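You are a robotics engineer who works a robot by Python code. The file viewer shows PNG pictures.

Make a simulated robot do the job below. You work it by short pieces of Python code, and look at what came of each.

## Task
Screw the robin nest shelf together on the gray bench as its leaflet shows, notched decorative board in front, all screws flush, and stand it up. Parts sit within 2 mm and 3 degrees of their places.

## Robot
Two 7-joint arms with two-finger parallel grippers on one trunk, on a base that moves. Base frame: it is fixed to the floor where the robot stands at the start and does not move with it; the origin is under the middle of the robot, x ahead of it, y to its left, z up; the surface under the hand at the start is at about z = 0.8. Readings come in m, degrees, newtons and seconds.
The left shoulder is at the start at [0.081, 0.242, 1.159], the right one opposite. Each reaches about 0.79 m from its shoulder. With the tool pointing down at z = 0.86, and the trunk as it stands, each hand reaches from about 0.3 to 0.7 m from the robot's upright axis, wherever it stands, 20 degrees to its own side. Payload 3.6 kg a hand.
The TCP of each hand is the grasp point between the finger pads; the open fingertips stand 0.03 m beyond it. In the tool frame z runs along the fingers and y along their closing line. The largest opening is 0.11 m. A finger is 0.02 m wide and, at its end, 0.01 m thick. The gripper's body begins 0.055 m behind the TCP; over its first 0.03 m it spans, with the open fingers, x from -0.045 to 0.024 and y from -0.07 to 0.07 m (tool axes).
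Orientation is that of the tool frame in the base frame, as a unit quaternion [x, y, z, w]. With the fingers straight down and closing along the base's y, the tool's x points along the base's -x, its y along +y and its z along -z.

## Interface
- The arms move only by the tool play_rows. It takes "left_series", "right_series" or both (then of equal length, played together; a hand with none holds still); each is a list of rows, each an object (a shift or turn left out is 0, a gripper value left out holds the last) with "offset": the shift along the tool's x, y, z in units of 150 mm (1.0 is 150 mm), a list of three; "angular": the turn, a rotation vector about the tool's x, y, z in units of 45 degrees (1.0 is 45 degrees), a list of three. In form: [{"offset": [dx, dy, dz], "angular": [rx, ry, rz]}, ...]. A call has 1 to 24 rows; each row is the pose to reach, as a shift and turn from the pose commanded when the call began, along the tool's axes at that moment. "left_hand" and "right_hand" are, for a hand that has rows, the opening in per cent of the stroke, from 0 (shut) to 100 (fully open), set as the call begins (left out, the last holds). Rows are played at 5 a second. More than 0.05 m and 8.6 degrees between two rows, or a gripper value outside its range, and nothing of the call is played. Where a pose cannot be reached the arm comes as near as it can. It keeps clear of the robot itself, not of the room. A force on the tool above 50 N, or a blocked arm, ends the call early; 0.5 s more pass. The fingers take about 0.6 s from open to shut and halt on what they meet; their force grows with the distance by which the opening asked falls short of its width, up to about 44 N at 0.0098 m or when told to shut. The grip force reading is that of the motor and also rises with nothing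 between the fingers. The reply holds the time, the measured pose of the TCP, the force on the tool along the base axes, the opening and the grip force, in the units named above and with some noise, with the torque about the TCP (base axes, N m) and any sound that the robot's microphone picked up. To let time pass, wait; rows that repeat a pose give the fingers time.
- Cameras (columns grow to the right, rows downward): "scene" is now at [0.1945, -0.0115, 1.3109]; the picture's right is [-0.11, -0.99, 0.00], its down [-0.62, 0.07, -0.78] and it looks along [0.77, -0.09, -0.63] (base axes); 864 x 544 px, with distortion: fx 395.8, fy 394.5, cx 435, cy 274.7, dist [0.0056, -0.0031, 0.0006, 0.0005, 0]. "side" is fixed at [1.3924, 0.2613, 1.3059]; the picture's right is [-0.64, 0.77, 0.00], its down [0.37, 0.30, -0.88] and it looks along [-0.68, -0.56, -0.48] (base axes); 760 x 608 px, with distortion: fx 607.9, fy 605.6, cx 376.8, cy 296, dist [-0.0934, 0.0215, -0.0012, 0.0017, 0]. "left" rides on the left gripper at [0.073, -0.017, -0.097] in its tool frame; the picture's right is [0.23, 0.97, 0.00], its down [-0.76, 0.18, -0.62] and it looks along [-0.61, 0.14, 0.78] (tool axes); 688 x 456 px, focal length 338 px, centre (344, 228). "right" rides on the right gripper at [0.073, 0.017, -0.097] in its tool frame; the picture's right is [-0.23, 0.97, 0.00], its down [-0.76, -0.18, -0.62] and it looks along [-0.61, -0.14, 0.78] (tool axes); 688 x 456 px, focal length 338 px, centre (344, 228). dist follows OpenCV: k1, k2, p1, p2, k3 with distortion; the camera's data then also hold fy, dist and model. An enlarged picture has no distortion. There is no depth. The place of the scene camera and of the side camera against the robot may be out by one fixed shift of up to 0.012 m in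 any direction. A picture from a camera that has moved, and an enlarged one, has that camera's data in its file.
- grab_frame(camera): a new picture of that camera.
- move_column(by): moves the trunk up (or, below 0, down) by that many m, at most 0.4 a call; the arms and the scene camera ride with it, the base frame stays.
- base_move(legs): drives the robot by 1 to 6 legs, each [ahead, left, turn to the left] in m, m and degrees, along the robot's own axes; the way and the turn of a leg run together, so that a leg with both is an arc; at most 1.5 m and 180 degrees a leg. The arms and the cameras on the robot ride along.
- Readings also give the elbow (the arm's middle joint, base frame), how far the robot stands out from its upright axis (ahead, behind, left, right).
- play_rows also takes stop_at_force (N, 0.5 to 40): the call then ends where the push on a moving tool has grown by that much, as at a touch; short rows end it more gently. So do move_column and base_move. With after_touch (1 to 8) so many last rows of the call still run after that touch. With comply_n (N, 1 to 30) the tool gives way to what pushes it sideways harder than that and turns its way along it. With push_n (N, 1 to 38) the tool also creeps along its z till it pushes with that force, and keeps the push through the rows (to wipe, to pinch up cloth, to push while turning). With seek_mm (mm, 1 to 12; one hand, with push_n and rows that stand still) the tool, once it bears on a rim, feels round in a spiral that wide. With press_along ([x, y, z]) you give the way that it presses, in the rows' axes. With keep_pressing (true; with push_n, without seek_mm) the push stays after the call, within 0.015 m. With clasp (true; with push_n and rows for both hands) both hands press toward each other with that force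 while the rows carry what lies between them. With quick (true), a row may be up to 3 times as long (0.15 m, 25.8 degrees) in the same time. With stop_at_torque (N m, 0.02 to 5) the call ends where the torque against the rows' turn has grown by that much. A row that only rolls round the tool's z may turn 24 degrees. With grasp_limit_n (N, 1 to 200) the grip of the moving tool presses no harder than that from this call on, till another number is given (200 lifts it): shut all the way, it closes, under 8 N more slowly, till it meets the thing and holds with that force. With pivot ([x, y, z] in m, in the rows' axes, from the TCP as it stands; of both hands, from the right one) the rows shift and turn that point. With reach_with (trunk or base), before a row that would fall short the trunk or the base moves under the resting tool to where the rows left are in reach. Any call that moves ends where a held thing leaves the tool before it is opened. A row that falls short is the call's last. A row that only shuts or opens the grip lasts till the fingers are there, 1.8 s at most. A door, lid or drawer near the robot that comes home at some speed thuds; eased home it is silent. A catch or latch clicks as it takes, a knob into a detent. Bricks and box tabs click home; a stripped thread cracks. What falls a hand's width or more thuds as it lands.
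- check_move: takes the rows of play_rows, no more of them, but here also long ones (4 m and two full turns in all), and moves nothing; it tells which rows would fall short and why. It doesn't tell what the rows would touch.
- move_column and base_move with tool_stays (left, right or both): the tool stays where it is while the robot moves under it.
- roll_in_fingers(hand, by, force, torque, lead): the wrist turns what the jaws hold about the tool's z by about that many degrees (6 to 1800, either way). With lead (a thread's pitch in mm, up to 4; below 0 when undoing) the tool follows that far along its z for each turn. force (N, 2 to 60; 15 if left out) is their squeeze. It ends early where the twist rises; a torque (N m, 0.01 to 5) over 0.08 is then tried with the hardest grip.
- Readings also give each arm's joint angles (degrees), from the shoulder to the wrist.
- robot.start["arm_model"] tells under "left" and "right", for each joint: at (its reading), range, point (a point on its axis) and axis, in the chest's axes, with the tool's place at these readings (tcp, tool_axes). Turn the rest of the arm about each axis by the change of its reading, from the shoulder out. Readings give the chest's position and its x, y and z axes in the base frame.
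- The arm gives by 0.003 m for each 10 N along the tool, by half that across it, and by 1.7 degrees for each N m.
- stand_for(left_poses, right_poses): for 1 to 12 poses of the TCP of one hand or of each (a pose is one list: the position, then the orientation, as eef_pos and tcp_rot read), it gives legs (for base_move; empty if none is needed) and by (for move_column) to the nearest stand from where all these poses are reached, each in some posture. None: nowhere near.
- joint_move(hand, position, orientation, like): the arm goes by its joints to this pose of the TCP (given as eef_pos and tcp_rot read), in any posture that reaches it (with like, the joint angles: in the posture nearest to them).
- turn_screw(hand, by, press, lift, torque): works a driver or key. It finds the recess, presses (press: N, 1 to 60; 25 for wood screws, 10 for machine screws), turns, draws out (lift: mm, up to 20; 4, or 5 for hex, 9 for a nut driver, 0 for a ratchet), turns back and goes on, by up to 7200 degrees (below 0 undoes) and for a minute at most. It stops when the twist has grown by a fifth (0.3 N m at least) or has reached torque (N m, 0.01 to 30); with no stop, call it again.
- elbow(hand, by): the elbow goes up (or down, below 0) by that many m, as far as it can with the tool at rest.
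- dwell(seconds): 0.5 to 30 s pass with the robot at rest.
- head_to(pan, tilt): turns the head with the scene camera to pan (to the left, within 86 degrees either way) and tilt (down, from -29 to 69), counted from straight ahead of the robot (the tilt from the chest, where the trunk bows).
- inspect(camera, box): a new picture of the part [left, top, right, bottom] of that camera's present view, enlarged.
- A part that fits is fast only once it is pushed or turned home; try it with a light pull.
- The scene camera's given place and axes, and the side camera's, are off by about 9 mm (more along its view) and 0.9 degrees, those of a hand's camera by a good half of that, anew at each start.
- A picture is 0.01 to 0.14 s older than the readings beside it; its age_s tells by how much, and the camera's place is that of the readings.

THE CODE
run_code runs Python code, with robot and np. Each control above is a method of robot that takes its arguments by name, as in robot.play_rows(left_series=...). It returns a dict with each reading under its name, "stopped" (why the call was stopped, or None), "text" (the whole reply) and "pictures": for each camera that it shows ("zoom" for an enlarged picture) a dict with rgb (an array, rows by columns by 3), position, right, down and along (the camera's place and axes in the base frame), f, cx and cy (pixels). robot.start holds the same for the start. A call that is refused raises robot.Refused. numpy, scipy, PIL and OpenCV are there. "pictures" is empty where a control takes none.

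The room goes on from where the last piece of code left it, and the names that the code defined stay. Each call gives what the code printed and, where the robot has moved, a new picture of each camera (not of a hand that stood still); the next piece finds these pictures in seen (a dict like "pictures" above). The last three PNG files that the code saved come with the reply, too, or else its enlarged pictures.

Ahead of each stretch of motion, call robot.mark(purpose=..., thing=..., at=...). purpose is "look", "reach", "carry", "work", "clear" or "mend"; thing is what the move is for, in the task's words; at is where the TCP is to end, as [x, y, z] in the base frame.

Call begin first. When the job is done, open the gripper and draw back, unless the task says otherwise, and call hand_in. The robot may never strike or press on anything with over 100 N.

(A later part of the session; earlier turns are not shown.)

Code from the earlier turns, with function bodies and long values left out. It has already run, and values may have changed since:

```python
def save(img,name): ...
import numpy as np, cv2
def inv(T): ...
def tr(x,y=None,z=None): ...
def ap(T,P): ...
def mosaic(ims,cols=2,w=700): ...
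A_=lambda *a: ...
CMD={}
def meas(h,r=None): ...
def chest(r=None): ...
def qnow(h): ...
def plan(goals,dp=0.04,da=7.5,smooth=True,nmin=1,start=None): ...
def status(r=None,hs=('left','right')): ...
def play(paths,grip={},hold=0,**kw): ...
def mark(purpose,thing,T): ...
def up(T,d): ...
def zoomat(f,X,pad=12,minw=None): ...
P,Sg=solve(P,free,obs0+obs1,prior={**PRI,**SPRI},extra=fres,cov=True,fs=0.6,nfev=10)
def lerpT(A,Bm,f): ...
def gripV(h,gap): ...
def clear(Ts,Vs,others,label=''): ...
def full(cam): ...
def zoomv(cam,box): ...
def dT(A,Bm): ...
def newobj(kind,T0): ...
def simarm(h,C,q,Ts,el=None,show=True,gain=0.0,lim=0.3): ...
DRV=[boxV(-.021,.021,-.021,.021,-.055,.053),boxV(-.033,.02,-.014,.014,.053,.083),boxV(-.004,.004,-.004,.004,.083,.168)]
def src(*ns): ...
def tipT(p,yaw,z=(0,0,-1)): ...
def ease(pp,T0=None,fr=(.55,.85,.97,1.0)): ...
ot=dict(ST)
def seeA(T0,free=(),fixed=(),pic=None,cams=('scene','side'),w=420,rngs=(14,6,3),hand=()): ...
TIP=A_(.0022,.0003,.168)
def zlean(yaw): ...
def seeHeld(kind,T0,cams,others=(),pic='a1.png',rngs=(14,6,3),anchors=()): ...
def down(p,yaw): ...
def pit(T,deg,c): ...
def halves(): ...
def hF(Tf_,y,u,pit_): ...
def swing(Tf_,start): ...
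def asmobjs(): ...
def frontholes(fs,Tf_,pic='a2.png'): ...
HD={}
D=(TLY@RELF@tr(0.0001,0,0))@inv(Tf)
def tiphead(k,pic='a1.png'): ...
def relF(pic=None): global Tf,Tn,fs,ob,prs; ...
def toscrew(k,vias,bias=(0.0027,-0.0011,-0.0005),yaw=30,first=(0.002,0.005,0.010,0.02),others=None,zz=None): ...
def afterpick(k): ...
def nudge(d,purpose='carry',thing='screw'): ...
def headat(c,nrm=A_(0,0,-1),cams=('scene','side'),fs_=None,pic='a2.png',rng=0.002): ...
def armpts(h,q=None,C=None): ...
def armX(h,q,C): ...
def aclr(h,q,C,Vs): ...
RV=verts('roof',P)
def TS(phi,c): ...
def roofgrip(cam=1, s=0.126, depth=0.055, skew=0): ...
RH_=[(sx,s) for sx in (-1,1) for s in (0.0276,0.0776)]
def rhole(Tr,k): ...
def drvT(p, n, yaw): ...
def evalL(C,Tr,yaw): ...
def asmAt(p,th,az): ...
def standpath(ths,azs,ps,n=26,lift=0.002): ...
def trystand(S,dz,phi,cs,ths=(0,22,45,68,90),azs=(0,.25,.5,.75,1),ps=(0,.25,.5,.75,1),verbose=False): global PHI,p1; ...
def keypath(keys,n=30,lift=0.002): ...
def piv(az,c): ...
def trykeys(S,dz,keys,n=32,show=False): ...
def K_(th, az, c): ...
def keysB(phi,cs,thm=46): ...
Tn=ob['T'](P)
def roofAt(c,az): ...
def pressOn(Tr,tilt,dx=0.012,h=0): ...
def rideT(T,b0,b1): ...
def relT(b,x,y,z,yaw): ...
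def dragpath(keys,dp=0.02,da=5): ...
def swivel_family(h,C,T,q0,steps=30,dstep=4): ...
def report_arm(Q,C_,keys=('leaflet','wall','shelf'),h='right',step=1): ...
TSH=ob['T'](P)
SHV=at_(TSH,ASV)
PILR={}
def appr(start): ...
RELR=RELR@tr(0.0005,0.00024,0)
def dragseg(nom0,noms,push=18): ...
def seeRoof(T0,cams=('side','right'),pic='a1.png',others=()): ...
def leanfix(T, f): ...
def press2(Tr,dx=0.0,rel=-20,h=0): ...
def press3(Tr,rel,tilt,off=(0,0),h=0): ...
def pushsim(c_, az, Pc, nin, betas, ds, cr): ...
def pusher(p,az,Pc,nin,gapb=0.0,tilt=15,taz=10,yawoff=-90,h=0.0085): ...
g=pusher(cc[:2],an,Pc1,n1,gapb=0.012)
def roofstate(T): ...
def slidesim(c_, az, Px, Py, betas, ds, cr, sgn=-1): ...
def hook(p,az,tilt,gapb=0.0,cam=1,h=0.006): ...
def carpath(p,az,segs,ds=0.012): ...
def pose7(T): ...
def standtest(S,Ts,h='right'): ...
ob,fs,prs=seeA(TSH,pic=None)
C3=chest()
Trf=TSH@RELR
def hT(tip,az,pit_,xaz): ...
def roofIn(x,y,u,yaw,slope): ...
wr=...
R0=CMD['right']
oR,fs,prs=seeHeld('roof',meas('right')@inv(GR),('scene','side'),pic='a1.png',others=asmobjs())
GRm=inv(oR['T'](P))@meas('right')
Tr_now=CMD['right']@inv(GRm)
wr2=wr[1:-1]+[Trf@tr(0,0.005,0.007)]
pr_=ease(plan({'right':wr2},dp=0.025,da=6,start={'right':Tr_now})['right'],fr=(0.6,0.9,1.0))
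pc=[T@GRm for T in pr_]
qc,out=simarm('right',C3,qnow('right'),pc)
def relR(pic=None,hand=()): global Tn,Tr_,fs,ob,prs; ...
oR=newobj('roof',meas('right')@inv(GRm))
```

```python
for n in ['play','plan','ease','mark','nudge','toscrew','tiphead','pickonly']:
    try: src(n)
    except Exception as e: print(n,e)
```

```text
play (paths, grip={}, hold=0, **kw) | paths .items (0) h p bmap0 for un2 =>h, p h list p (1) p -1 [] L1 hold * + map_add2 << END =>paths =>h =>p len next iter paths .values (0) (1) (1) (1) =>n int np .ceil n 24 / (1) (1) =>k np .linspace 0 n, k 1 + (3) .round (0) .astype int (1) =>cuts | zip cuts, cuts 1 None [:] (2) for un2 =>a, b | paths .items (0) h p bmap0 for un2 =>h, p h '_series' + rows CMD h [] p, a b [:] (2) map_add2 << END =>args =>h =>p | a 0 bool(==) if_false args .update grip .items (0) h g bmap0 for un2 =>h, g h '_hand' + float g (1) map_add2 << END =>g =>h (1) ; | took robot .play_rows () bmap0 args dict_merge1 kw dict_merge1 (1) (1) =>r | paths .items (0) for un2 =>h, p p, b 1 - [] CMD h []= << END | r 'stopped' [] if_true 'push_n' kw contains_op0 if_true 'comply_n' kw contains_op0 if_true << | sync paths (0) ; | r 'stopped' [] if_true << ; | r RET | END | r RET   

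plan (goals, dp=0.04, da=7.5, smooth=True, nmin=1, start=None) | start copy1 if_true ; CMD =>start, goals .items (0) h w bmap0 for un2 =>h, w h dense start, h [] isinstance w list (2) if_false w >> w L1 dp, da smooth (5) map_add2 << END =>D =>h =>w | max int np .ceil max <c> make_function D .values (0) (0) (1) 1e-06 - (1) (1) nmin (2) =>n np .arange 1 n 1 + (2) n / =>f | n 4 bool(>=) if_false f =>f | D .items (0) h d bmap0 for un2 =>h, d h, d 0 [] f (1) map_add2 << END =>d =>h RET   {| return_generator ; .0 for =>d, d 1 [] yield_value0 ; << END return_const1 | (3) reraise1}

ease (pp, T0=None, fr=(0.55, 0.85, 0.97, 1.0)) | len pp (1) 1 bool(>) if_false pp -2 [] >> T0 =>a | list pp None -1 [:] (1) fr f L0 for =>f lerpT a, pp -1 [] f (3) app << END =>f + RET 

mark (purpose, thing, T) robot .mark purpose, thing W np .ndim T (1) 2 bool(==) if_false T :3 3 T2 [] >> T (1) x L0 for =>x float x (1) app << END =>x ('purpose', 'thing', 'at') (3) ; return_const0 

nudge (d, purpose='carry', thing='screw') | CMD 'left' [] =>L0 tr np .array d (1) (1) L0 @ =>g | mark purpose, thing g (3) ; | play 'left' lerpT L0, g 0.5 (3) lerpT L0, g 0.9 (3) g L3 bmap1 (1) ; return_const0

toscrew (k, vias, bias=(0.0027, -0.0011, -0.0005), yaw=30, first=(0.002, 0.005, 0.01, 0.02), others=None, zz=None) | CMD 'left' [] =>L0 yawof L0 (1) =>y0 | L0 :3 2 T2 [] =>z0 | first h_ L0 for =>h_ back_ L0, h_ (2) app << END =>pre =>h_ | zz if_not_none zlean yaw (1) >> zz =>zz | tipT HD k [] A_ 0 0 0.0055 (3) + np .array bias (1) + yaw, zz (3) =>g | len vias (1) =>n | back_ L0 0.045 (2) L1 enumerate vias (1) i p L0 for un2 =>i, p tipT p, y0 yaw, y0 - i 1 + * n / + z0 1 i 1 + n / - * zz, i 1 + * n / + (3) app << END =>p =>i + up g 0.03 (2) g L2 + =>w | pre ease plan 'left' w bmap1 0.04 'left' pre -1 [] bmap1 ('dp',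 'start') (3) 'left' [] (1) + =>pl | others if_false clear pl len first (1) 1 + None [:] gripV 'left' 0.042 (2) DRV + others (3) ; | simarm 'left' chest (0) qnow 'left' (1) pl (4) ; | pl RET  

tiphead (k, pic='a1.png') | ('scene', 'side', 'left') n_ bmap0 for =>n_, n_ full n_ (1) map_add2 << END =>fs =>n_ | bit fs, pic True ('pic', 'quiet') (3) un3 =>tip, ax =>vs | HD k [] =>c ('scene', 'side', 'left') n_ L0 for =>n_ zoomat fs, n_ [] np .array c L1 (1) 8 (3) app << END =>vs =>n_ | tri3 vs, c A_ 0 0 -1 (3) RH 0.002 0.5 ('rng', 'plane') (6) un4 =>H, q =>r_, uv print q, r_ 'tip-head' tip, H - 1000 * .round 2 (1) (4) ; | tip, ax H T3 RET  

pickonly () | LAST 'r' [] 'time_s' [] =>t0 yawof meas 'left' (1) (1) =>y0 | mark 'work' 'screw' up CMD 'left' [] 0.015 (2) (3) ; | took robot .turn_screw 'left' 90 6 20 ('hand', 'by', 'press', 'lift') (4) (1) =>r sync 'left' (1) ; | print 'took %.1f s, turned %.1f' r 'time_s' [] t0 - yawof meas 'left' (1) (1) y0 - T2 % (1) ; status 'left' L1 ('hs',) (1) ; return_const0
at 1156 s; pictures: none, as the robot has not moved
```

```python
for n in ['afterpick','drawout','carry','seeA','sync','synccomp','status','took','report_arm','aclr','simarm','quicksim','clear']:
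    try: src(n)
    except Exception as e: print(n,e)
```

```text
afterpick (k) | ('scene', 'side', 'left') n_ bmap0 for =>n_, n_ full n_ (1) map_add2 << END =>fs =>n_ | point fs None ('pic',) (2) un4 =>pt, tip =>ax, vs | print pt, tip ax axis k (1) (4) ; | save mosaic ('scene', 'side', 'left') n_ L0 for =>n_ zoomat fs, n_ [] np .array tip, pt L2 (1) 10 (3) 'rgb' [] app << END =>n_ 3 600 (3) 'a1.png' (2) ; | pt, tip ax T3 RET  

drawout (k, tip, ax, fac=0.8) | axis k (1) tip 0.028 ax * + - L0 (1, 1, 0) ext * fac * =>e print 'centre by' e 1000.0 * .round 2 (1) (2) ; | CMD 'left' [] =>L0 | enumerate L0 (0.001, 0.003, 0.006, 0.009, 0.012, 0.016, 0.022, 0.03) ext (1) i h_ L0 for un2 =>i, h_ tr e min 1 i 1 + 2 / (2) * (1) up L0, h_ (2) @ app << END =>pp =>i =>h_ | mark 'carry' 'screw' pp -1 [] (3) ; play 'left' pp bmap1 (1) ; return_const0 

carry (target, vias, yaw=None, z=(0, 0, -1), hover=0.012, others=None, bias=(0, 0, 0), dp=0.03, rise=0.04) | CMD 'left' [] =>L0, yaw if_not_none yawof L0 (1) >> yaw =>yaw yawof L0 (1) =>y0 np .array z float (2) =>z | tipT np .array target (1) np .array bias (1) + SL hover + z * - yaw, z (3) =>g | len vias (1) =>n | up L0, rise (2) L1 enumerate vias (1) i p L0 for un2 =>i, p tipT p, y0 yaw, y0 - i 1 + * n / + z, i 1 + * A_ 0 0 -1 (3) n, i - 1 - * + (3) app << END =>p =>i + g L1 + =>w | plan 'left' w bmap1 dp ('dp',) (2) 'left' [] =>pl lerpT L0 pl 0 [] 0.4 (3) L1 ease pl (1) + =>pl | others if_false clear pl SCR others 'screw' (4) ; clear pl gripV 'left' 0.042 (2) DRV + others (3) ; | pl RET 

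seeA (T0, free=(), fixed=(), pic=None, cams=('scene', 'side'), w=420, rngs=(14, 6, 3), hand=()) | newobj 'back' T0 (2) =>ob, ob L1 PARTS .items (0) k R_ L0 for un2 =>k, R_ linked ob, k .rstrip 'NF' (1) R_ (3) app << END =>R_ =>k + =>parts | list stat (1) list fixed (1) + list free (1) + parts + =>allo list cams (1) list hand (1) + c bmap0 for =>c, c full c (1) map_add2 << END =>fs =>c L0 =>prs | fs for =>c, prs shoot c, allo allo, fs c [] (4) += =>prs << END | fit prs, ob 'key' [] L1 free o_ L0 for =>o_ o_ 'key' [] app << END =>o_ + pic, w rngs 4 ('pic', 'w', 'rngs', 'cols') (6) ; | ob, cams c bmap0 for =>c, c fs, c [] map_add2 << END =>c prs T3 RET    

sync (*hs) | hs copy1 if_true ; ('left', 'right') for =>h meas h (1) CMD h []= << END return_const0

synccomp (h) | meas h (1) =>T, T :3 :3 T2 [] .T force h (1) @ =>F, T :3 :3 T2 [] .T moment h (1) @ =>M, T mkT F unary_negative A_ 0.00015 0.00015 0.0003 (3) * rv np .radians 1.7 (1) unary_negative M * (1) (2) @ CMD h []= return_const0

status (r=None, hs=('left', 'right')) | r copy1 if_true ; LAST 'r' [] =>r | hs for =>h | meas h, r (2) =>T, h CMD contains_op0 if_false inv CMD h [] (1) T @ >> np .eye 4 (1) =>e | print ' %s p=%s z=%s x=%s F=%s M=%s gap=%.4f gf=%.1f q=%s err=%s mm %.2f deg' h 0 [] .upper (0) T :3 3 T2 [] .round 4 (1) T :3 2 T2 [] .round 3 (1) T :3 0 T2 [] .round 3 (1) force h, r (2) .round 1 (1) moment h, r (2) .round 2 (1) r, h '_finger_gap' + [] r, h '_finger_force' + [] np .round r, h '_joint angles' + [] (1) .astype int (1) .tolist (0) T :3 3 T2 [] CMD h [] :3 3 T2 [] - 1000 * .round 1 (1) np .degrees np .linalg .norm logR e :3 :3 T2 [] (1) (1) (1) T11 % (1) ; << | END return_const0

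took (r) | r LAST 'r' []= LOG .append r .items (0) k v bmap0 for un2 =>k, v k 'pictures' bool(!=) if_true << k, v map_add2 << END =>v =>k (1) ; | r 'stopped' [] if_false print 'STOPPED:' r 'stopped' [] (2) ; | r 'text' [] .split '\n' (1) for =>l | l .split ':' (1) 0 [] KNOWN contains_op1 if_true << 'joints allow' l contains_op1 if_true << print '  >' l (2) ; << | END | r RET 

report_arm (Q, C_, keys=('leaflet', 'wall', 'shelf'), h='right', step=1) | keys k_ bmap0 for =>k_ k_ round 1000.0 min C_ h k_ T3 <c> make_function set_function_attribute8 Q None None step bslice3 [] (0) (1) * (1) map_add2 << END =>k_ RET  {| return_generator ; .0 for =>x aclr h x C_ ot k_ [] (4) yield_value0 ; << END return_const0 | (3) reraise1}

aclr (h, q, C, Vs) | armX h, q C (3) =>X min X T1 <c> make_function set_function_attribute8 Vs (0) (1) 0.05 - RET {| return_generator ; .0 for =>V sdist X V (2) .min (0) yield_value0 ; << END return_const0 | (3) reraise1}

simarm (h, C, q, Ts, el=None, show=True, gain=0.0, lim=0.3) | ARM h [] =>A, h 'left' bool(==) if_false 1 >> -1 =>sg inv C (1) =>Ci L0 =>out np .array q float (2) =>q, A .rng .mean 1 (1) =>mid A .rng None None bslice2 1 T2 [] A .rng None None bslice2 0 T2 [] - 2 / =>half | gain half lim mid T4 <c> make_function set_function_attribute8 =>null | Ts for =>T | A .ik Ci, T @ q 9 null 2 ('it', 'null', 'margin') (5) un2 =>q, e out .append q .copy (0) e ap C, A .fk q (1) 1 [] (2) T3 (1) ; << | END | show if_false | np .array out o L0 for =>o, o 0 [] app << END =>o (1) =>Q print h 0 [] .upper (0) 'err %.3f' max <c> make_function out (0) (1) % 'end' q .round (0) .astype int (1) .tolist (0) 'min' Q .min 0 (1) .round (0) .astype int (1) .tolist (0) 'max' Q .max 0 (1) .round (0) .astype int (1) .tolist (0) 'elbow' out -1 [] 2 [] 3 [] .round 2 (1) 'wrist'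 out -1 [] 2 [] 5 [] .round 2 (1) (12) ; | q, out T2 RET  {| q mid - half / =>u lim unary_negative u 15 ** * gain u * - RET} {| return_generator ; .0 for =>o, o 1 [] yield_value0 ; << END return_const1 | (3) reraise1}

quicksim (h, C, q, Ts) | ARM h [] =>A inv C (1) =>Ci L0 =>Q 0 =>em | Ts for =>T | A .ik Ci, T @ q 8 2 ('it', 'margin') (4) un2 =>q2, e max em, e (2) =>em, q2 =>q, Q .append q (1) ; | e 0.03 bool(>) if_true << ; >> | END | np .array Q (1) =>Q, Q em np .minimum Q, A .rng None None bslice2 0 T2 [] - A .rng None None bslice2 1 T2 [] Q - (2) .min (0) T3 RET

clear (Ts, Vs, others, label='') | isinstance Ts list (2) if_false Ts >> Ts L1 =>Ts bmap0 =>res | others .items (0) for un2 =>k, Bs | Ts T L0 for =>T vdist at_ T, Vs (2) Bs (2) app << END =>d =>T '%d@%d' round min d (1) 1000 * (1) int np .argmin d (1) (1) T2 % res, k []= << | END | print 'clear' label len Ts (1) res (4) ; return_const0
at 1156 s; pictures: none, as the robot has not moved
```

```python
Tn=ob['T'][P] if 'ob' in globals() else TSH
Tgt=TSH@RELR@tr(0,0.0002,0.0015)
D=Tgt@inv(Tr_)
R0=CMD['right']; g=D@R0
print(dT(g,R0))
mark('carry','roof',g)
play({'right':[lerpT(R0,g,f) for f in (0.3,0.6,0.85,1.0,1.0)]})
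status(hs=['right'])
E=relR()
```

```text
Traceback (most recent call last):
  File "code324", line 1, in <module>
    Tn=ob['T'][P] if 'ob' in globals() else TSH
       ~~~~~~~^^^
TypeError: 'function' object is not subscriptable
at 1156 s; pictures: none, as the robot has not moved
```

```python
Tgt=TSH@RELR@tr(0,0.0002,0.0015)
D=Tgt@inv(Tr_)
R0=CMD['right']; g=D@R0
print(dT(g,R0))
mark('carry','roof',g)
play({'right':[lerpT(R0,g,f) for f in (0.3,0.6,0.85,1.0)]})
status(hs=['right'])
E=relR()
```

```text
dp [ 3.78 -1.14 -2.59] mm, dr [-0.04  0.15 -0.26] deg
  > stops so far: 1, the hardest at 78 N
 R p=[0.4479 0.5572 0.9385] z=[0.891 0.452 0.049] x=[ 0.405 -0.839  0.365] F=[-0.2  0.2 -1.6] M=[-0.01  0.06  0.05] gap=0.0170 gf=44.1 q=[24, 28, -89, 105, -61, -69, 13] err=[-0.1  1.  -0.7] mm 0.14 deg
sc:571/0.20 sc:476/0.21 sc:568/0.19 sc:269/0.28 sc:407/0.23 sc:405/0.21 si:658/0.25 si:721/0.18 si:767/0.43 si:657/0.38 si:514/0.21 si:575/0.38
  shot226_scene [ 0.6  1.  -0.   2.5  0.8 -1.8] +- [0.2 0.1 0.1 0.3 0.3 0.2]
  back_174 [-0.04  0.12  0.42 -1.27 -1.51  0.09] +- [0.02 0.06 0.05 0.18 0.13 0.14]
  roof_171 [ 2.04 -5.54 -4.43 -1.97 -1.11 -3.28] +- [0.02 0.06 0.03 0.28 0.3  0.23]
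shelf dp [ 0.17 -0.06  0.4 ] mm, dr [-0.07 -0.09  0.01] deg 
 roof err dp [-0.71  0.61  0.32] mm, dr [ 0.08  0.07 -0.13] deg 
 holes-pilots {(-1, 0.0276): [-1.2, 0.83, 0.47], (-1, 0.0776): [-0.94, 0.76, 0.62], (1, 0.0276): [-0.24, 0.46, 0.29], (1, 0.0776): [-0.14, 0.41, 0.4]}
at 1157 s; pictures: scene, right, side, 2719_zoom.png, 2720_zoom.png, 2721_zoom.png
```

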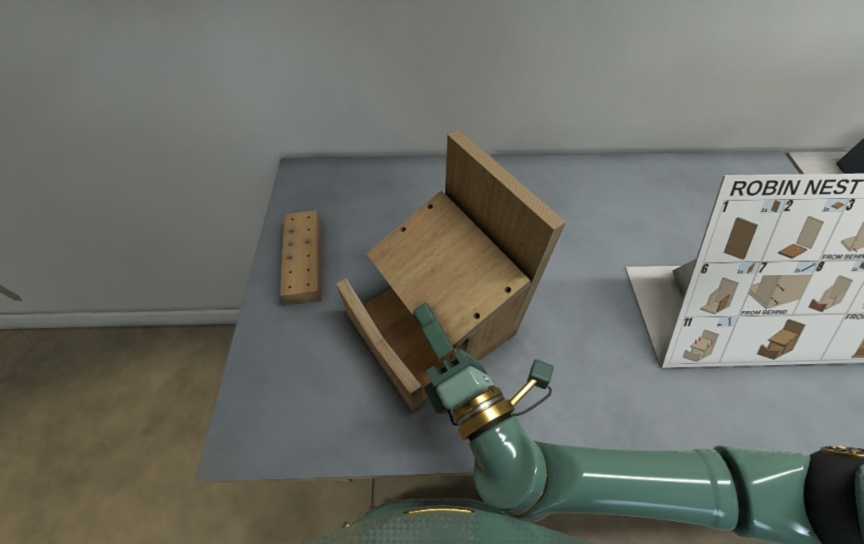

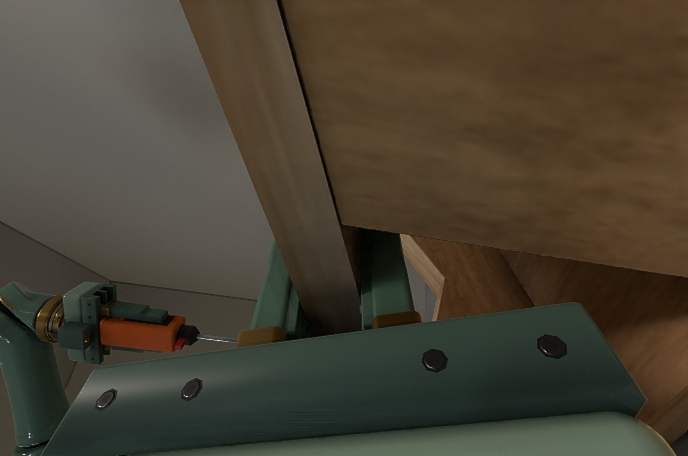

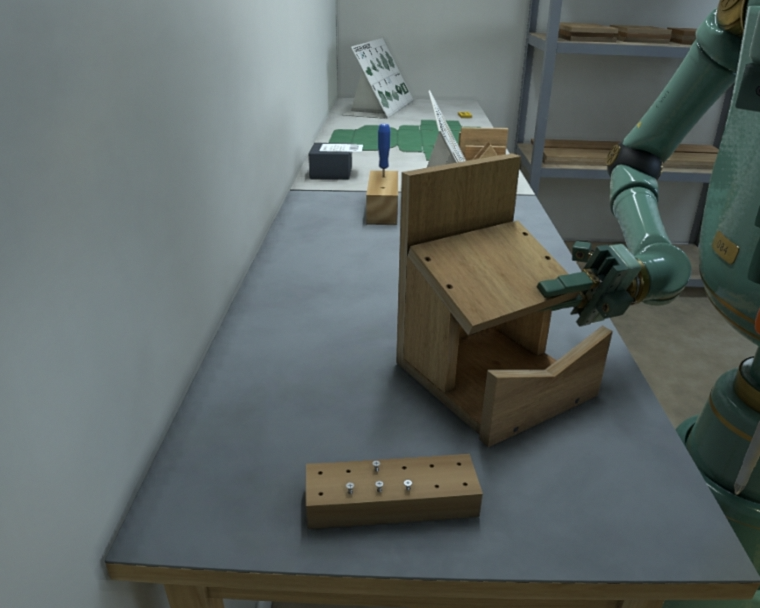

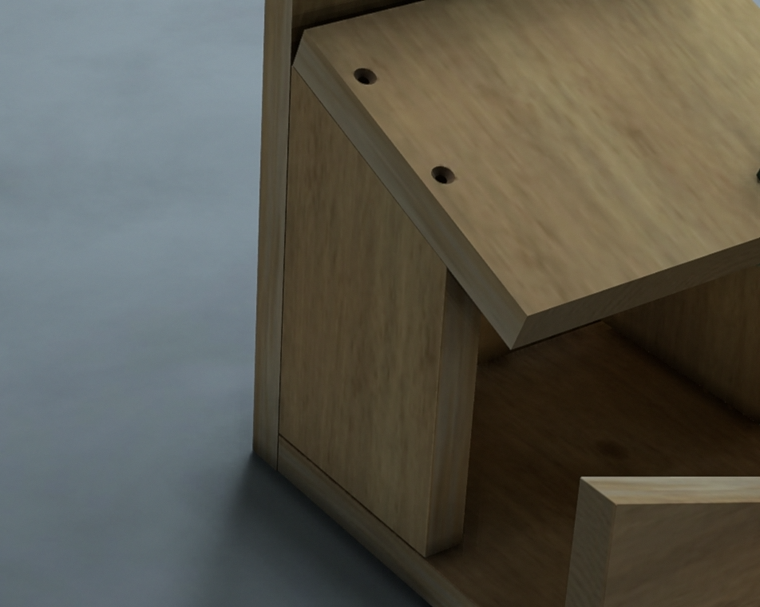

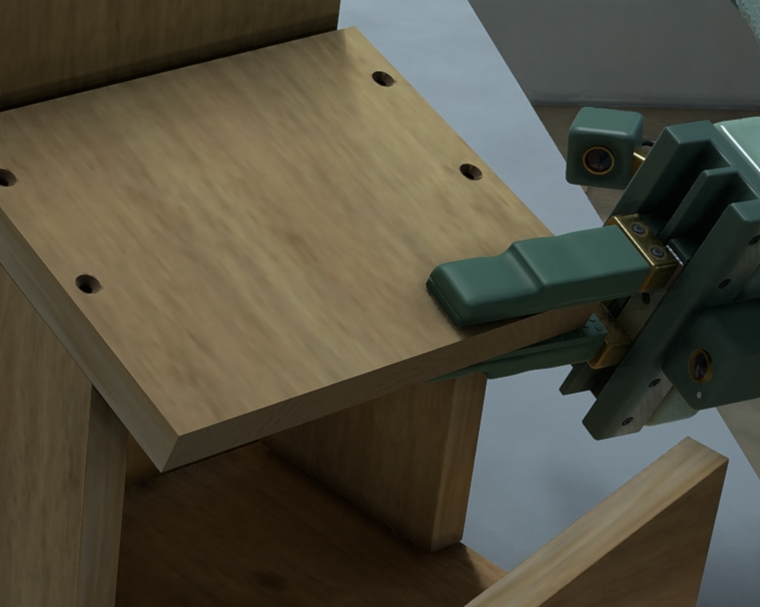

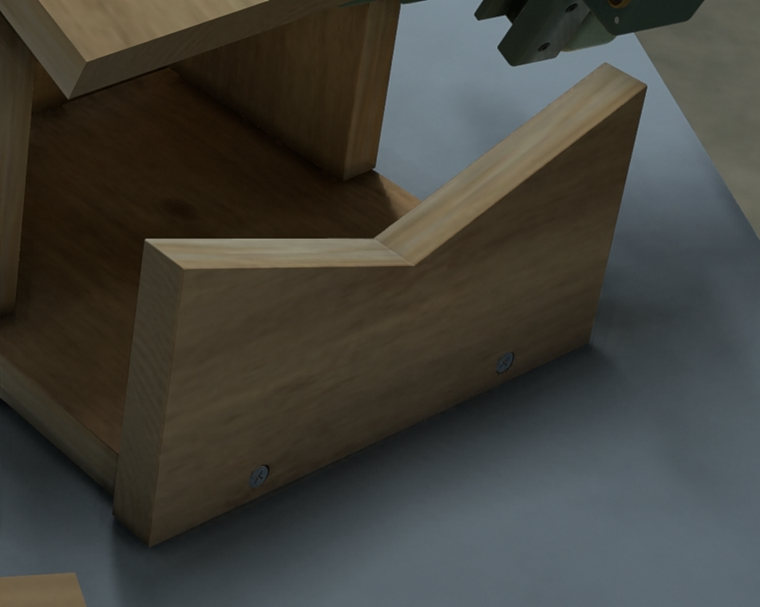

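```python
Rr=Tr_[:3,:3]
d=Rr@A_(0.0006,-0.0004,-0.0009)
R0=CMD['right']; g=tr(*d)@R0
mark('carry','roof',g)
play({'right':[lerpT(R0,g,f) for f in (0.5,1.0,1.0,1.0)]})
status(hs=['right'])
E=relR()
```

```text
> left_mean force: [0.17, 0.27, -3.16]
  > right_mean force: [-0.11, 0.45, -1.31]
  > stops so far: 1, the hardest at 78 N
 R p=[0.4491 0.5558 0.9376] z=[0.891 0.452 0.049] x=[ 0.405 -0.839  0.365] F=[ 0.7  0.7 -1.6] M=[0.02 0.1  0.04] gap=0.0170 gf=44.5 q=[24, 28, -89, 105, -61, -69, 13] err=[ 0.2 -0.2 -1. ] mm 0.14 deg
sc:577/0.21 sc:478/0.20 sc:579/0.20 sc:270/0.25 sc:401/0.22 sc:404/0.23 si:662/0.26 si:724/0.19 si:765/0.40 si:655/0.41 si:510/0.24 si:571/0.36
  shot227_scene [ 1.   0.9  0.   2.2  0.3 -1.3] +- [0.2 0.1 0.1 0.3 0.3 0.2]
  back_175 [-0.02  0.05  0.22 -0.35 -1.02 -0.03] +- [0.02 0.06 0.05 0.19 0.14 0.14]
  roof_171 [ 2.66 -5.92 -4.2  -2.48 -0.63 -3.42] +- [0.02 0.06 0.03 0.29 0.31 0.23]
shelf dp [0.12 0.   0.21] mm, dr [-0.02 -0.06 -0.  ] deg 
 roof err dp [-0.39 -0.08  0.51] mm, dr [ 0.01  0.11 -0.11] deg 
 holes-pilots {(-1, 0.0276): [-0.89, 0.12, 0.7], (-1, 0.0776): [-0.64, 0.05, 0.78], (1, 0.0276): [0.07, -0.21, 0.39], (1, 0.0776): [0.16, -0.25, 0.44]}
at 1158 s; pictures: scene, side, 2735_zoom.png, 2736_zoom.png, 2737_zoom.png
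```

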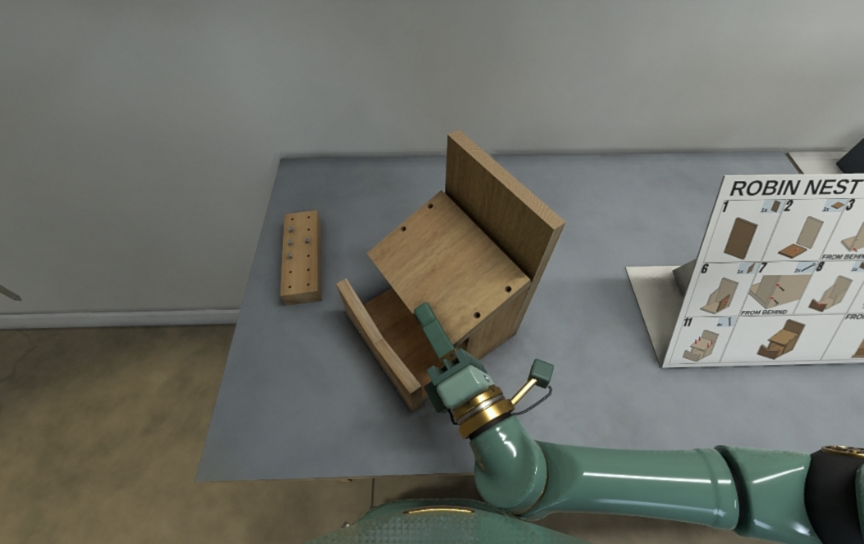

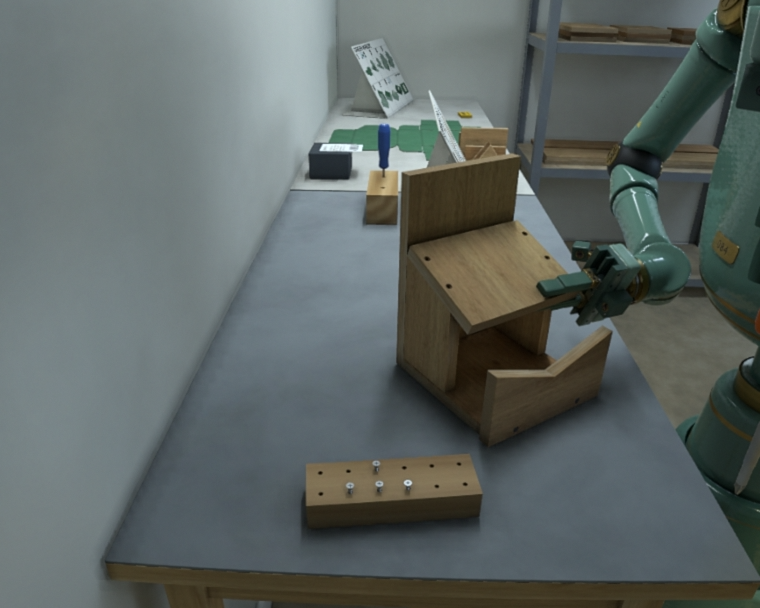

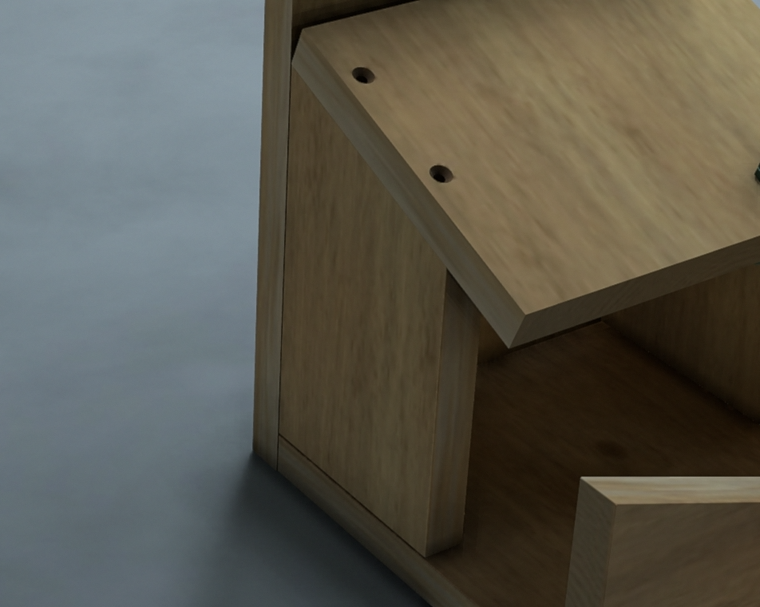

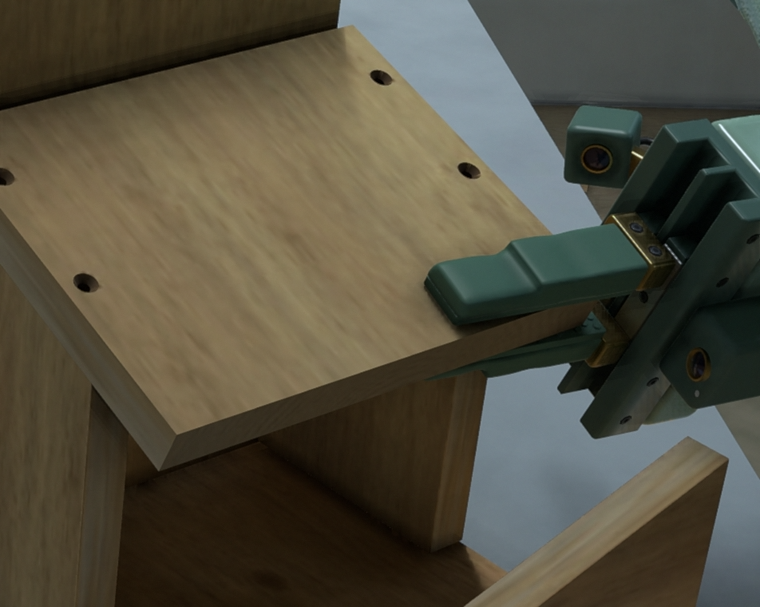

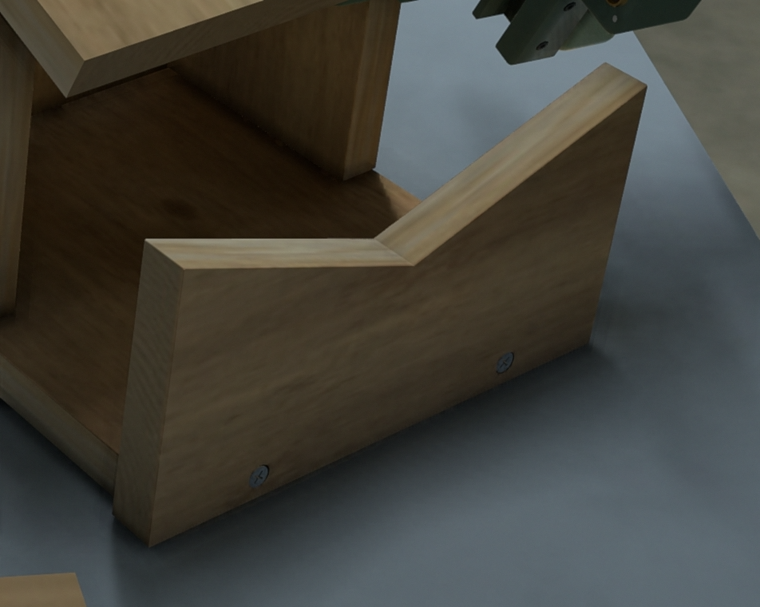

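```python
f=full('right')
v=zoomv('right',[230,0,430,250])
f2=full('side')
a=zoomat(f2,np.array([ap(Tr_,A_(0.0927,0.0,0)),ap(Tr_,A_(0.0927,0.1,0))]),10)
f3=full('scene')
b=zoomat(f3,np.array([ap(Tr_,A_(-0.0927,0.0,0)),ap(Tr_,A_(-0.0927,0.1,0))]),10)
save(mosaic([v['rgb'],a['rgb'],b['rgb']],3,640),'a1.png')
```

```text
at 1158 s; pictures: a1.png
```

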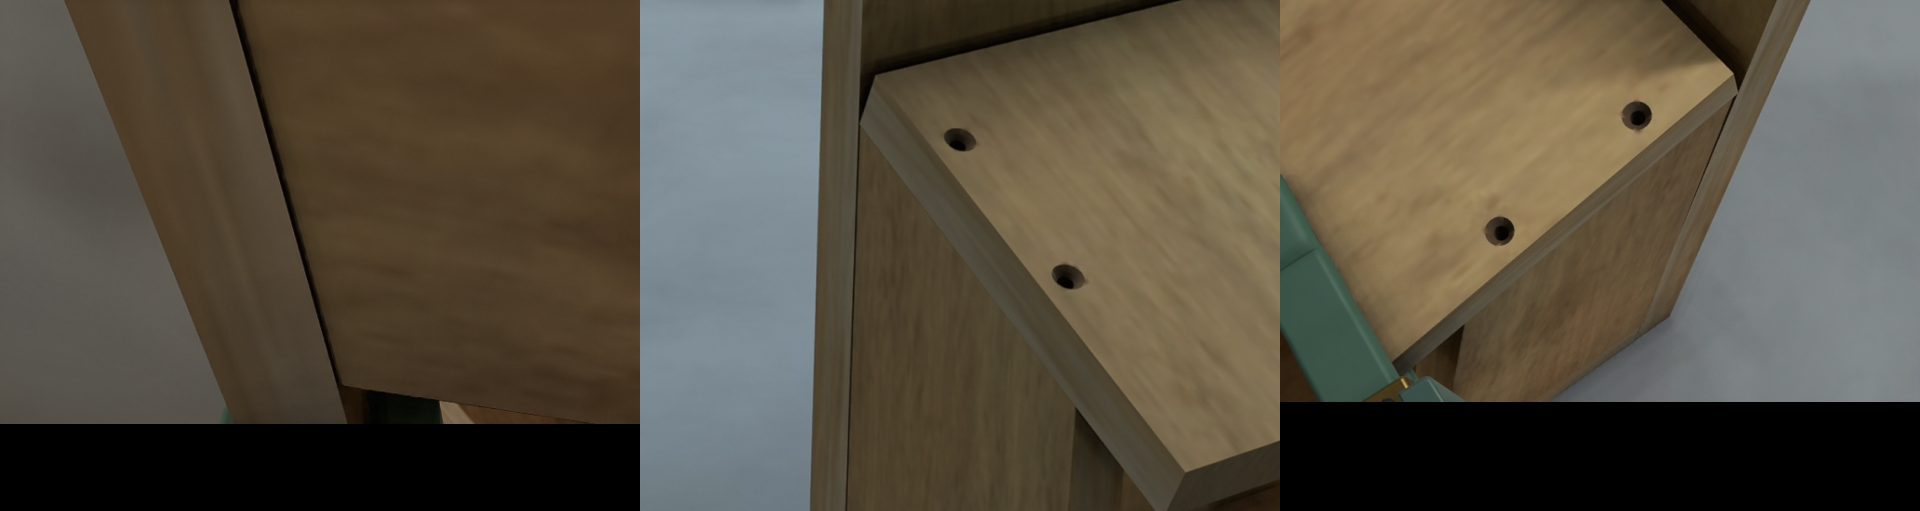

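```python
Rr=Tr_[:3,:3]
d=Rr@A_(0.0003,0.0001,-0.0015)
R0=CMD['right']; g=tr(*d)@R0
mark('carry','roof',g)
play({'right':[lerpT(R0,g,f) for f in (0.5,1.0,1.0,1.0)]})
status(hs=['right'])
E=relR()
v=zoomv('right',[230,0,430,250]); save(v['rgb'],'a1.png')
```

```text
> left_mean force: [-0.26, 0.07, -3.23]
  > right_mean force: [0.9, 0.06, 0.57]
  > stops so far: 1, the hardest at 78 N
 R p=[0.449  0.5559 0.9371] z=[0.891 0.451 0.05 ] x=[ 0.404 -0.838  0.367] F=[-0.1  1.   1.8] M=[ 0.1 -0.1  0.1] gap=0.0170 gf=44.3 q=[24, 28, -89, 104, -61, -69, 13] err=[-0.4  0.1 -0. ] mm 0.17 deg
sc:573/0.20 sc:480/0.18 sc:577/0.20 sc:268/0.24 sc:406/0.23 sc:404/0.22 si:661/0.26 si:724/0.20 si:768/0.41 si:658/0.41 si:516/0.23 si:572/0.37
  shot229_scene [ 1.   0.8  0.1  2.   0.3 -1.2] +- [0.2 0.1 0.1 0.3 0.3 0.2]
  back_176 [-0.06  0.03  0.25 -0.65 -1.22 -0.06] +- [0.02 0.06 0.05 0.18 0.14 0.14]
  roof_171 [ 2.46 -5.88 -4.52 -2.92 -3.53 -4.01] +- [0.02 0.06 0.03 0.29 0.31 0.23]
shelf dp [ 0.12 -0.07  0.24] mm, dr [-0.04 -0.07 -0.  ] deg 
 roof err dp [-0.57  0.17  0.37] mm, dr [-0.08  0.01 -0.19] deg 
 holes-pilots {(-1, 0.0276): [-1.03, 0.47, 0.37], (-1, 0.0776): [-0.72, 0.41, 0.37], (1, 0.0276): [-0.07, -0.07, 0.36], (1, 0.0776): [0.09, -0.12, 0.33]}
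at 1158 s; pictures: scene, side, a1.png
```

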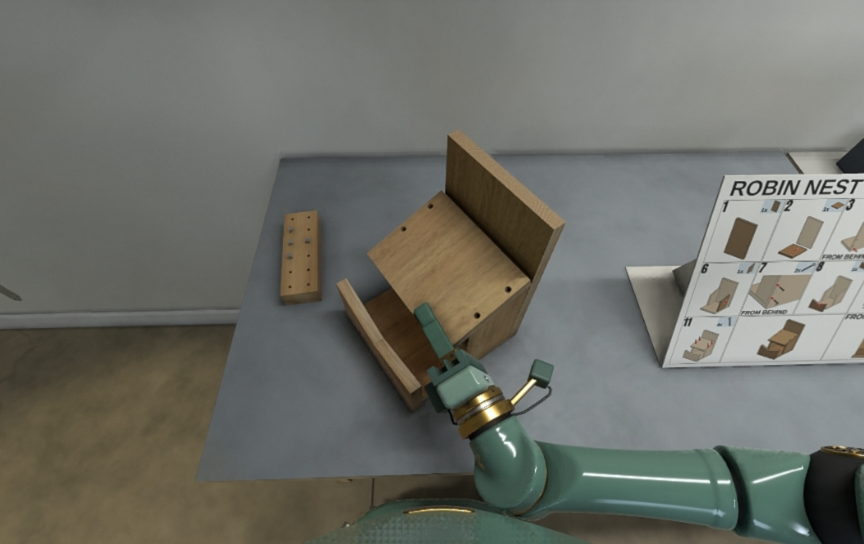

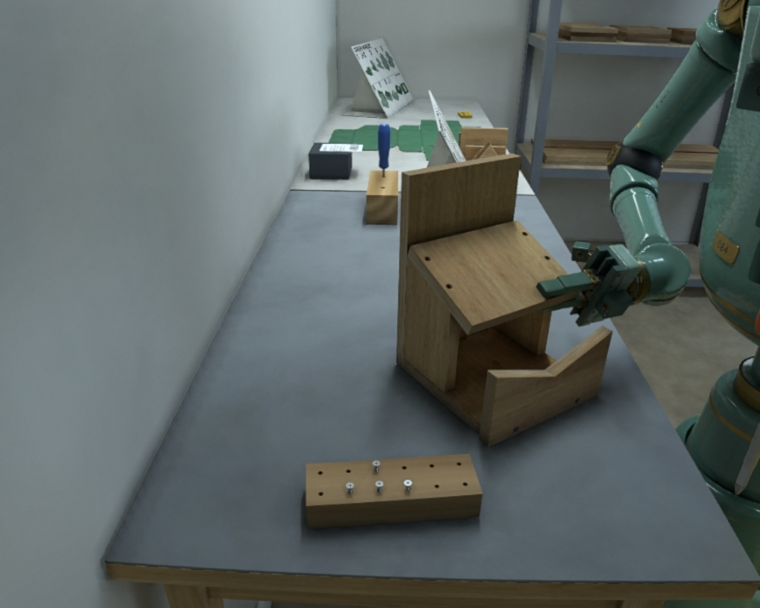

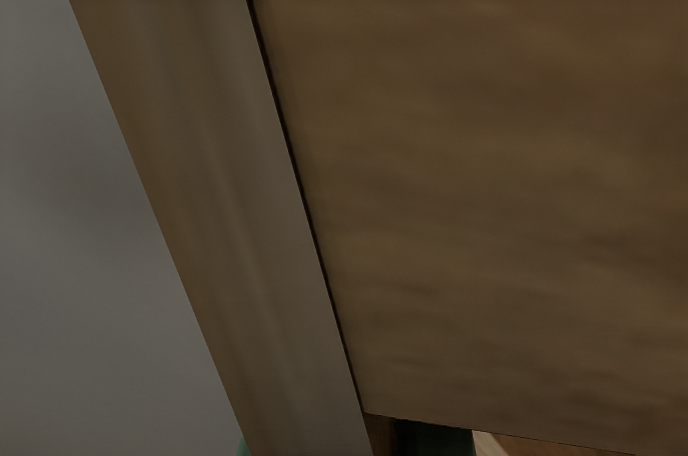

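```python
print({k:np.round(HD[k],4).tolist() for k in [(2,1),(3,0),(3,1),(4,1)]})
print(ap(CMD['left'],TIP), list(ot.keys()))
n=Tr_[:3,2]
for k in RH_: print(k, rhole(Tr_,k).round(4))
src('gripV'); src('zlean'); src('tipT'); src('axis'); src('point')
print(len(SHV), [np.shape(v) for v in ot['shelf']], np.shape(RV))
```

```text
{(2, 1): [0.6365, 0.803, 0.8403], (3, 0): [0.67, 0.7766, 0.8404], (3, 1): [0.6655, 0.806, 0.8402], (4, 1): [0.6954, 0.81, 0.8402]}
[0.4445 0.993  1.0295] ['bench', 'wall', 'leaflet', 'blk', 'dblk', 'shelf', 'sdriver']
(-1, 0.0276) [0.478  0.4649 0.9815]
(-1, 0.0776) [0.452  0.5033 0.963 ]
(1, 0.0276) [0.6165 0.5589 0.9818]
(1, 0.0776) [0.5905 0.5974 0.9632]
gripV (h, gap) | gap 2 / =>g, h 'left' bool(==) if_false -0.017 >> 0.017 =>cy | boxV -0.01 0.01 g, g 0.011 + 0 0.03 (6) boxV -0.01 0.01 g unary_negative 0.011 - g unary_negative 0 0.03 (6) boxV -0.011 0.011 g, g 0.017 + -0.06 0 (6) boxV -0.011 0.011 g unary_negative 0.017 - g unary_negative -0.06 0 (6) boxV -0.024 0.024 -0.06 0.06 -0.11 -0.055 (6) boxV -0.045 0 -0.02 0.02 -0.1 -0.055 (6) boxV 0.06 0.1 cy 0.02 - cy 0.02 + -0.13 -0.088 (6) boxV -0.042 0.042 -0.042 0.042 -0.15 -0.11 (6) boxV -0.052 0.052 -0.052 0.052 -0.24 -0.15 (6) L9 RET

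zlean (yaw) | A_ 0 0 -1 (3) 0.014 hd yaw (1) * - =>z, z np .linalg .norm z (1) / RET

tipT (p, yaw, z=(0, 0, -1)) | ori z hd yaw (1) (2) =>R mkT np .array p (1) R TIP @ - R (2) RET

axis (k) ap oK 'T' [] P (1) HOLE k [] dloc + (2) RET

point (fs, pic='a2.png', cams=None) | bit fs None cams True ('pic', 'cams', 'quiet') (4) un3 =>tip, ax =>vs | meas 'left' (1) =>TL 0.6 ax * 0.4 TL :3 2 T2 [] * + =>ax L0 =>qs | vs for =>v | cyloff v, tip 0.018 ax * + tip 0.031 ax * + 0.0017 0.002 (5) un3 =>o_, nr =>q, qs .append '%s %.2f q%.1f' v 'cam' [] o_ 1000.0 * q T3 % (1) ; << | END | print '  screw' qs (2) ; | tip SL ax * + =>pt | pic if_false save mosaic vs v L0 for =>v draw v L0 P np .array tip, pt L2 (1) ('pts3',) (4) app << END =>v len vs (1) 700 (3) pic (2) ; | pt, tip ax, vs T4 RET 

6 [(8, 3), (8, 3), (8, 3), (8, 3), (8, 3), (8, 3)] (8, 3)
at 1158 s; pictures: none, as the robot has not moved
```

```python
ot['roof']=[ap(Tr_,RV)]
ot['R']=[ap(meas('right'),v) for v in gripV('right',0.017)]
oth={k:ot[k] for k in ['shelf','roof','R','wall','blk']}
k=(2,1)
pl=toscrew(k,[(0.56,0.89,0.96)],bias=(0.002,-0.0015,-0.0005),yaw=30,first=(0.0005,),others=oth)
print([ap(T,TIP).round(3).tolist() for T in pl])
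for kk in RH_:
    for yaw in (-36,0,30,60,96):
        T=drvT(rhole(Tr_,kk),Tr_[:3,2],yaw)
        print(kk,yaw,end=' ')
        clear([T],gripV('left',0.042)+DRV[:-1] if False else gripV('left',0.042)+DRV,{k_:ot[k_] for k_ in ['shelf','R','wall']})
```

```text
clear  13 {'shelf': '111@12', 'roof': '132@12', 'R': '240@9', 'wall': '206@12', 'blk': '3@12'}
L err 0.000 end [84, 38, -89, 78, 115, -101, -78] min [84, 38, -90, 78, 115, -147, -78] max [115, 86, -84, 116, 162, -101, -40] elbow [0.41 0.97 1.24] wrist [0.64 0.8  1.2 ]
[[0.445, 0.993, 1.03], [0.445, 0.993, 1.069], [0.46, 0.979, 1.059], [0.484, 0.959, 1.036], [0.507, 0.939, 1.013], [0.53, 0.918, 0.99], [0.553, 0.897, 0.967], [0.575, 0.874, 0.946], [0.599, 0.848, 0.929], [0.621, 0.822, 0.911], [0.638, 0.803, 0.884], [0.638, 0.802, 0.863], [0.638, 0.802, 0.851], [0.638, 0.802, 0.846], [0.638, 0.802, 0.845]]
(-1, 0.0276) -36 clear  1 {'shelf': '18@0', 'R': '64@0', 'wall': '415@0'}
(-1, 0.0276) 0 clear  1 {'shelf': '18@0', 'R': '64@0', 'wall': '417@0'}
(-1, 0.0276) 30 clear  1 {'shelf': '18@0', 'R': '69@0', 'wall': '427@0'}
(-1, 0.0276) 60 clear  1 {'shelf': '18@0', 'R': '68@0', 'wall': '446@0'}
(-1, 0.0276) 96 clear  1 {'shelf': '18@0', 'R': '69@0', 'wall': '447@0'}
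(-1, 0.0776) -36 clear  1 {'shelf': '18@0', 'R': '33@0', 'wall': '441@0'}
(-1, 0.0776) 0 clear  1 {'shelf': '18@0', 'R': '34@0', 'wall': '443@0'}
(-1, 0.0776) 30 clear  1 {'shelf': '18@0', 'R': '37@0', 'wall': '453@0'}
(-1, 0.0776) 60 clear  1 {'shelf': '18@0', 'R': '39@0', 'wall': '472@0'}
(-1, 0.0776) 96 clear  1 {'shelf': '18@0', 'R': '40@0', 'wall': '473@0'}
(1, 0.0276) -36 clear  1 {'shelf': '18@0', 'R': '128@0', 'wall': '275@0'}
(1, 0.0276) 0 clear  1 {'shelf': '18@0', 'R': '129@0', 'wall': '278@0'}
(1, 0.0276) 30 clear  1 {'shelf': '18@0', 'R': '128@0', 'wall': '288@0'}
(1, 0.0276) 60 clear  1 {'shelf': '18@0', 'R': '135@0', 'wall': '307@0'}
(1, 0.0276) 96 clear  1 {'shelf': '18@0', 'R': '138@0', 'wall': '308@0'}
(1, 0.0776) -36 clear  1 {'shelf': '18@0', 'R': '111@0', 'wall': '301@0'}
(1, 0.0776) 0 clear  1 {'shelf': '18@0', 'R': '109@0', 'wall': '303@0'}
(1, 0.0776) 30 clear  1 {'shelf': '18@0', 'R': '109@0', 'wall': '314@0'}
(1, 0.0776) 60 clear  1 {'shelf': '18@0', 'R': '111@0', 'wall': '332@0'}
(1, 0.0776) 96 clear  1 {'shelf': '18@0', 'R': '113@0', 'wall': '333@0'}
at 1158 s; pictures: none, as the robot has not moved
```

```python
k=(2,1)
g=tipT(HD[k]+A_(0,0,0.0055)+A_(0.002,-0.0015,-0.0005),30,zlean(30))
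w=[tipT((0.60,0.84,0.92),33,zlean(33)),up(g,0.03),g]
pl=plan({'left':w},dp=0.04)['left']
pl=[lerpT(CMD['left'],pl[0],0.4)]+ease(pl)
clear(pl,gripV('left',0.042)+DRV,oth)
simarm('left',chest(),qnow('left'),pl)
R0=CMD['right']; gR=tr(*(Tr_[:3,:3]@A_(0.0005,-0.0001,-0.0003)))@R0
pr=[lerpT(R0,gR,min(1,(i+1)/4)) for i in range(len(pl))]
mark('reach','screw',g)
play({'left':pl,'right':pr})
status()
E=relR()
tip,ax,H=tiphead(k)
```

```text
clear  13 {'shelf': '111@12', 'roof': '132@12', 'R': '240@9', 'wall': '206@12', 'blk': '3@12'}
L err 0.000 end [82, 38, -85, 78, 114, -103, -77] min [82, 38, -87, 78, 114, -133, -77] max [106, 84, -85, 115, 148, -103, -50] elbow [0.4  0.97 1.23] wrist [0.64 0.8  1.2 ]
  > stops so far: 1, the hardest at 78 N
 L p=[0.6387 0.8011 1.0137] z=[-0.01  -0.001 -1.   ] x=[ 0.87   0.493 -0.009] F=[ 0.6 -0.1 -2.6] M=[0.01 0.01 0.  ] gap=0.0417 gf=43.5 q=[80, 37, -82, 78, 113, -106, -77] err=[ 0.3 -0.8  0.4] mm 0.58 deg
 R p=[0.4501 0.5574 0.9368] z=[0.891 0.45  0.053] x=[ 0.401 -0.838  0.37 ] F=[-1.9  1.7  4. ] M=[-0.03 -0.09  0.01] gap=0.0170 gf=44.5 q=[24, 27, -89, 104, -61, -69, 13] err=[ 0.1  1.5 -0.1] mm 0.43 deg
sc:601/0.22 sc:497/0.20 sc:599/0.22 sc:273/0.23 sc:442/0.29 sc:430/0.24 si:350/0.24 si:356/0.17 si:586/0.39 si:296/0.29 si:425/0.28 si:580/0.41
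  shot231_scene [ 0.   1.  -0.2  2.8  1.2 -2.2] +- [0.2 0.2 0.1 0.3 0.3 0.2]
  back_177 [ 0.01  0.44  0.98 -2.74 -3.09  0.17] +- [0.03 0.11 0.07 0.16 0.18 0.16]
  roof_171 [ 2.89 -4.71 -4.49 -4.02 -4.66 -4.79] +- [0.03 0.1  0.06 0.34 0.44 0.24]
shelf dp [0.45 0.04 0.95] mm, dr [-0.16 -0.18  0.01] deg 
 roof err dp [ 0.12  0.7  -0.03] mm, dr [-0.01  0.03 -0.24] deg 
 holes-pilots {(-1, 0.0276): [-0.32, 1.08, 0.04], (-1, 0.0776): [0.04, 1.02, 0.1], (1, 0.0276): [0.64, 0.39, -0.04], (1, 0.0776): [0.84, 0.34, -0.01]}
  tip [0.6376 0.8019 0.8457] vs cmd [-0.87  0.39  0.44] axis [ 0.     0.005 -1.   ]
['sc 1.9', 'si 3.1', 'le 3.4'] [-0.06 -0.01  0.17  0.17 -0.67  0.1  -0.25] tip-head [ 1.06 -1.69  4.94]
at 1162 s; pictures: scene, left, side
```

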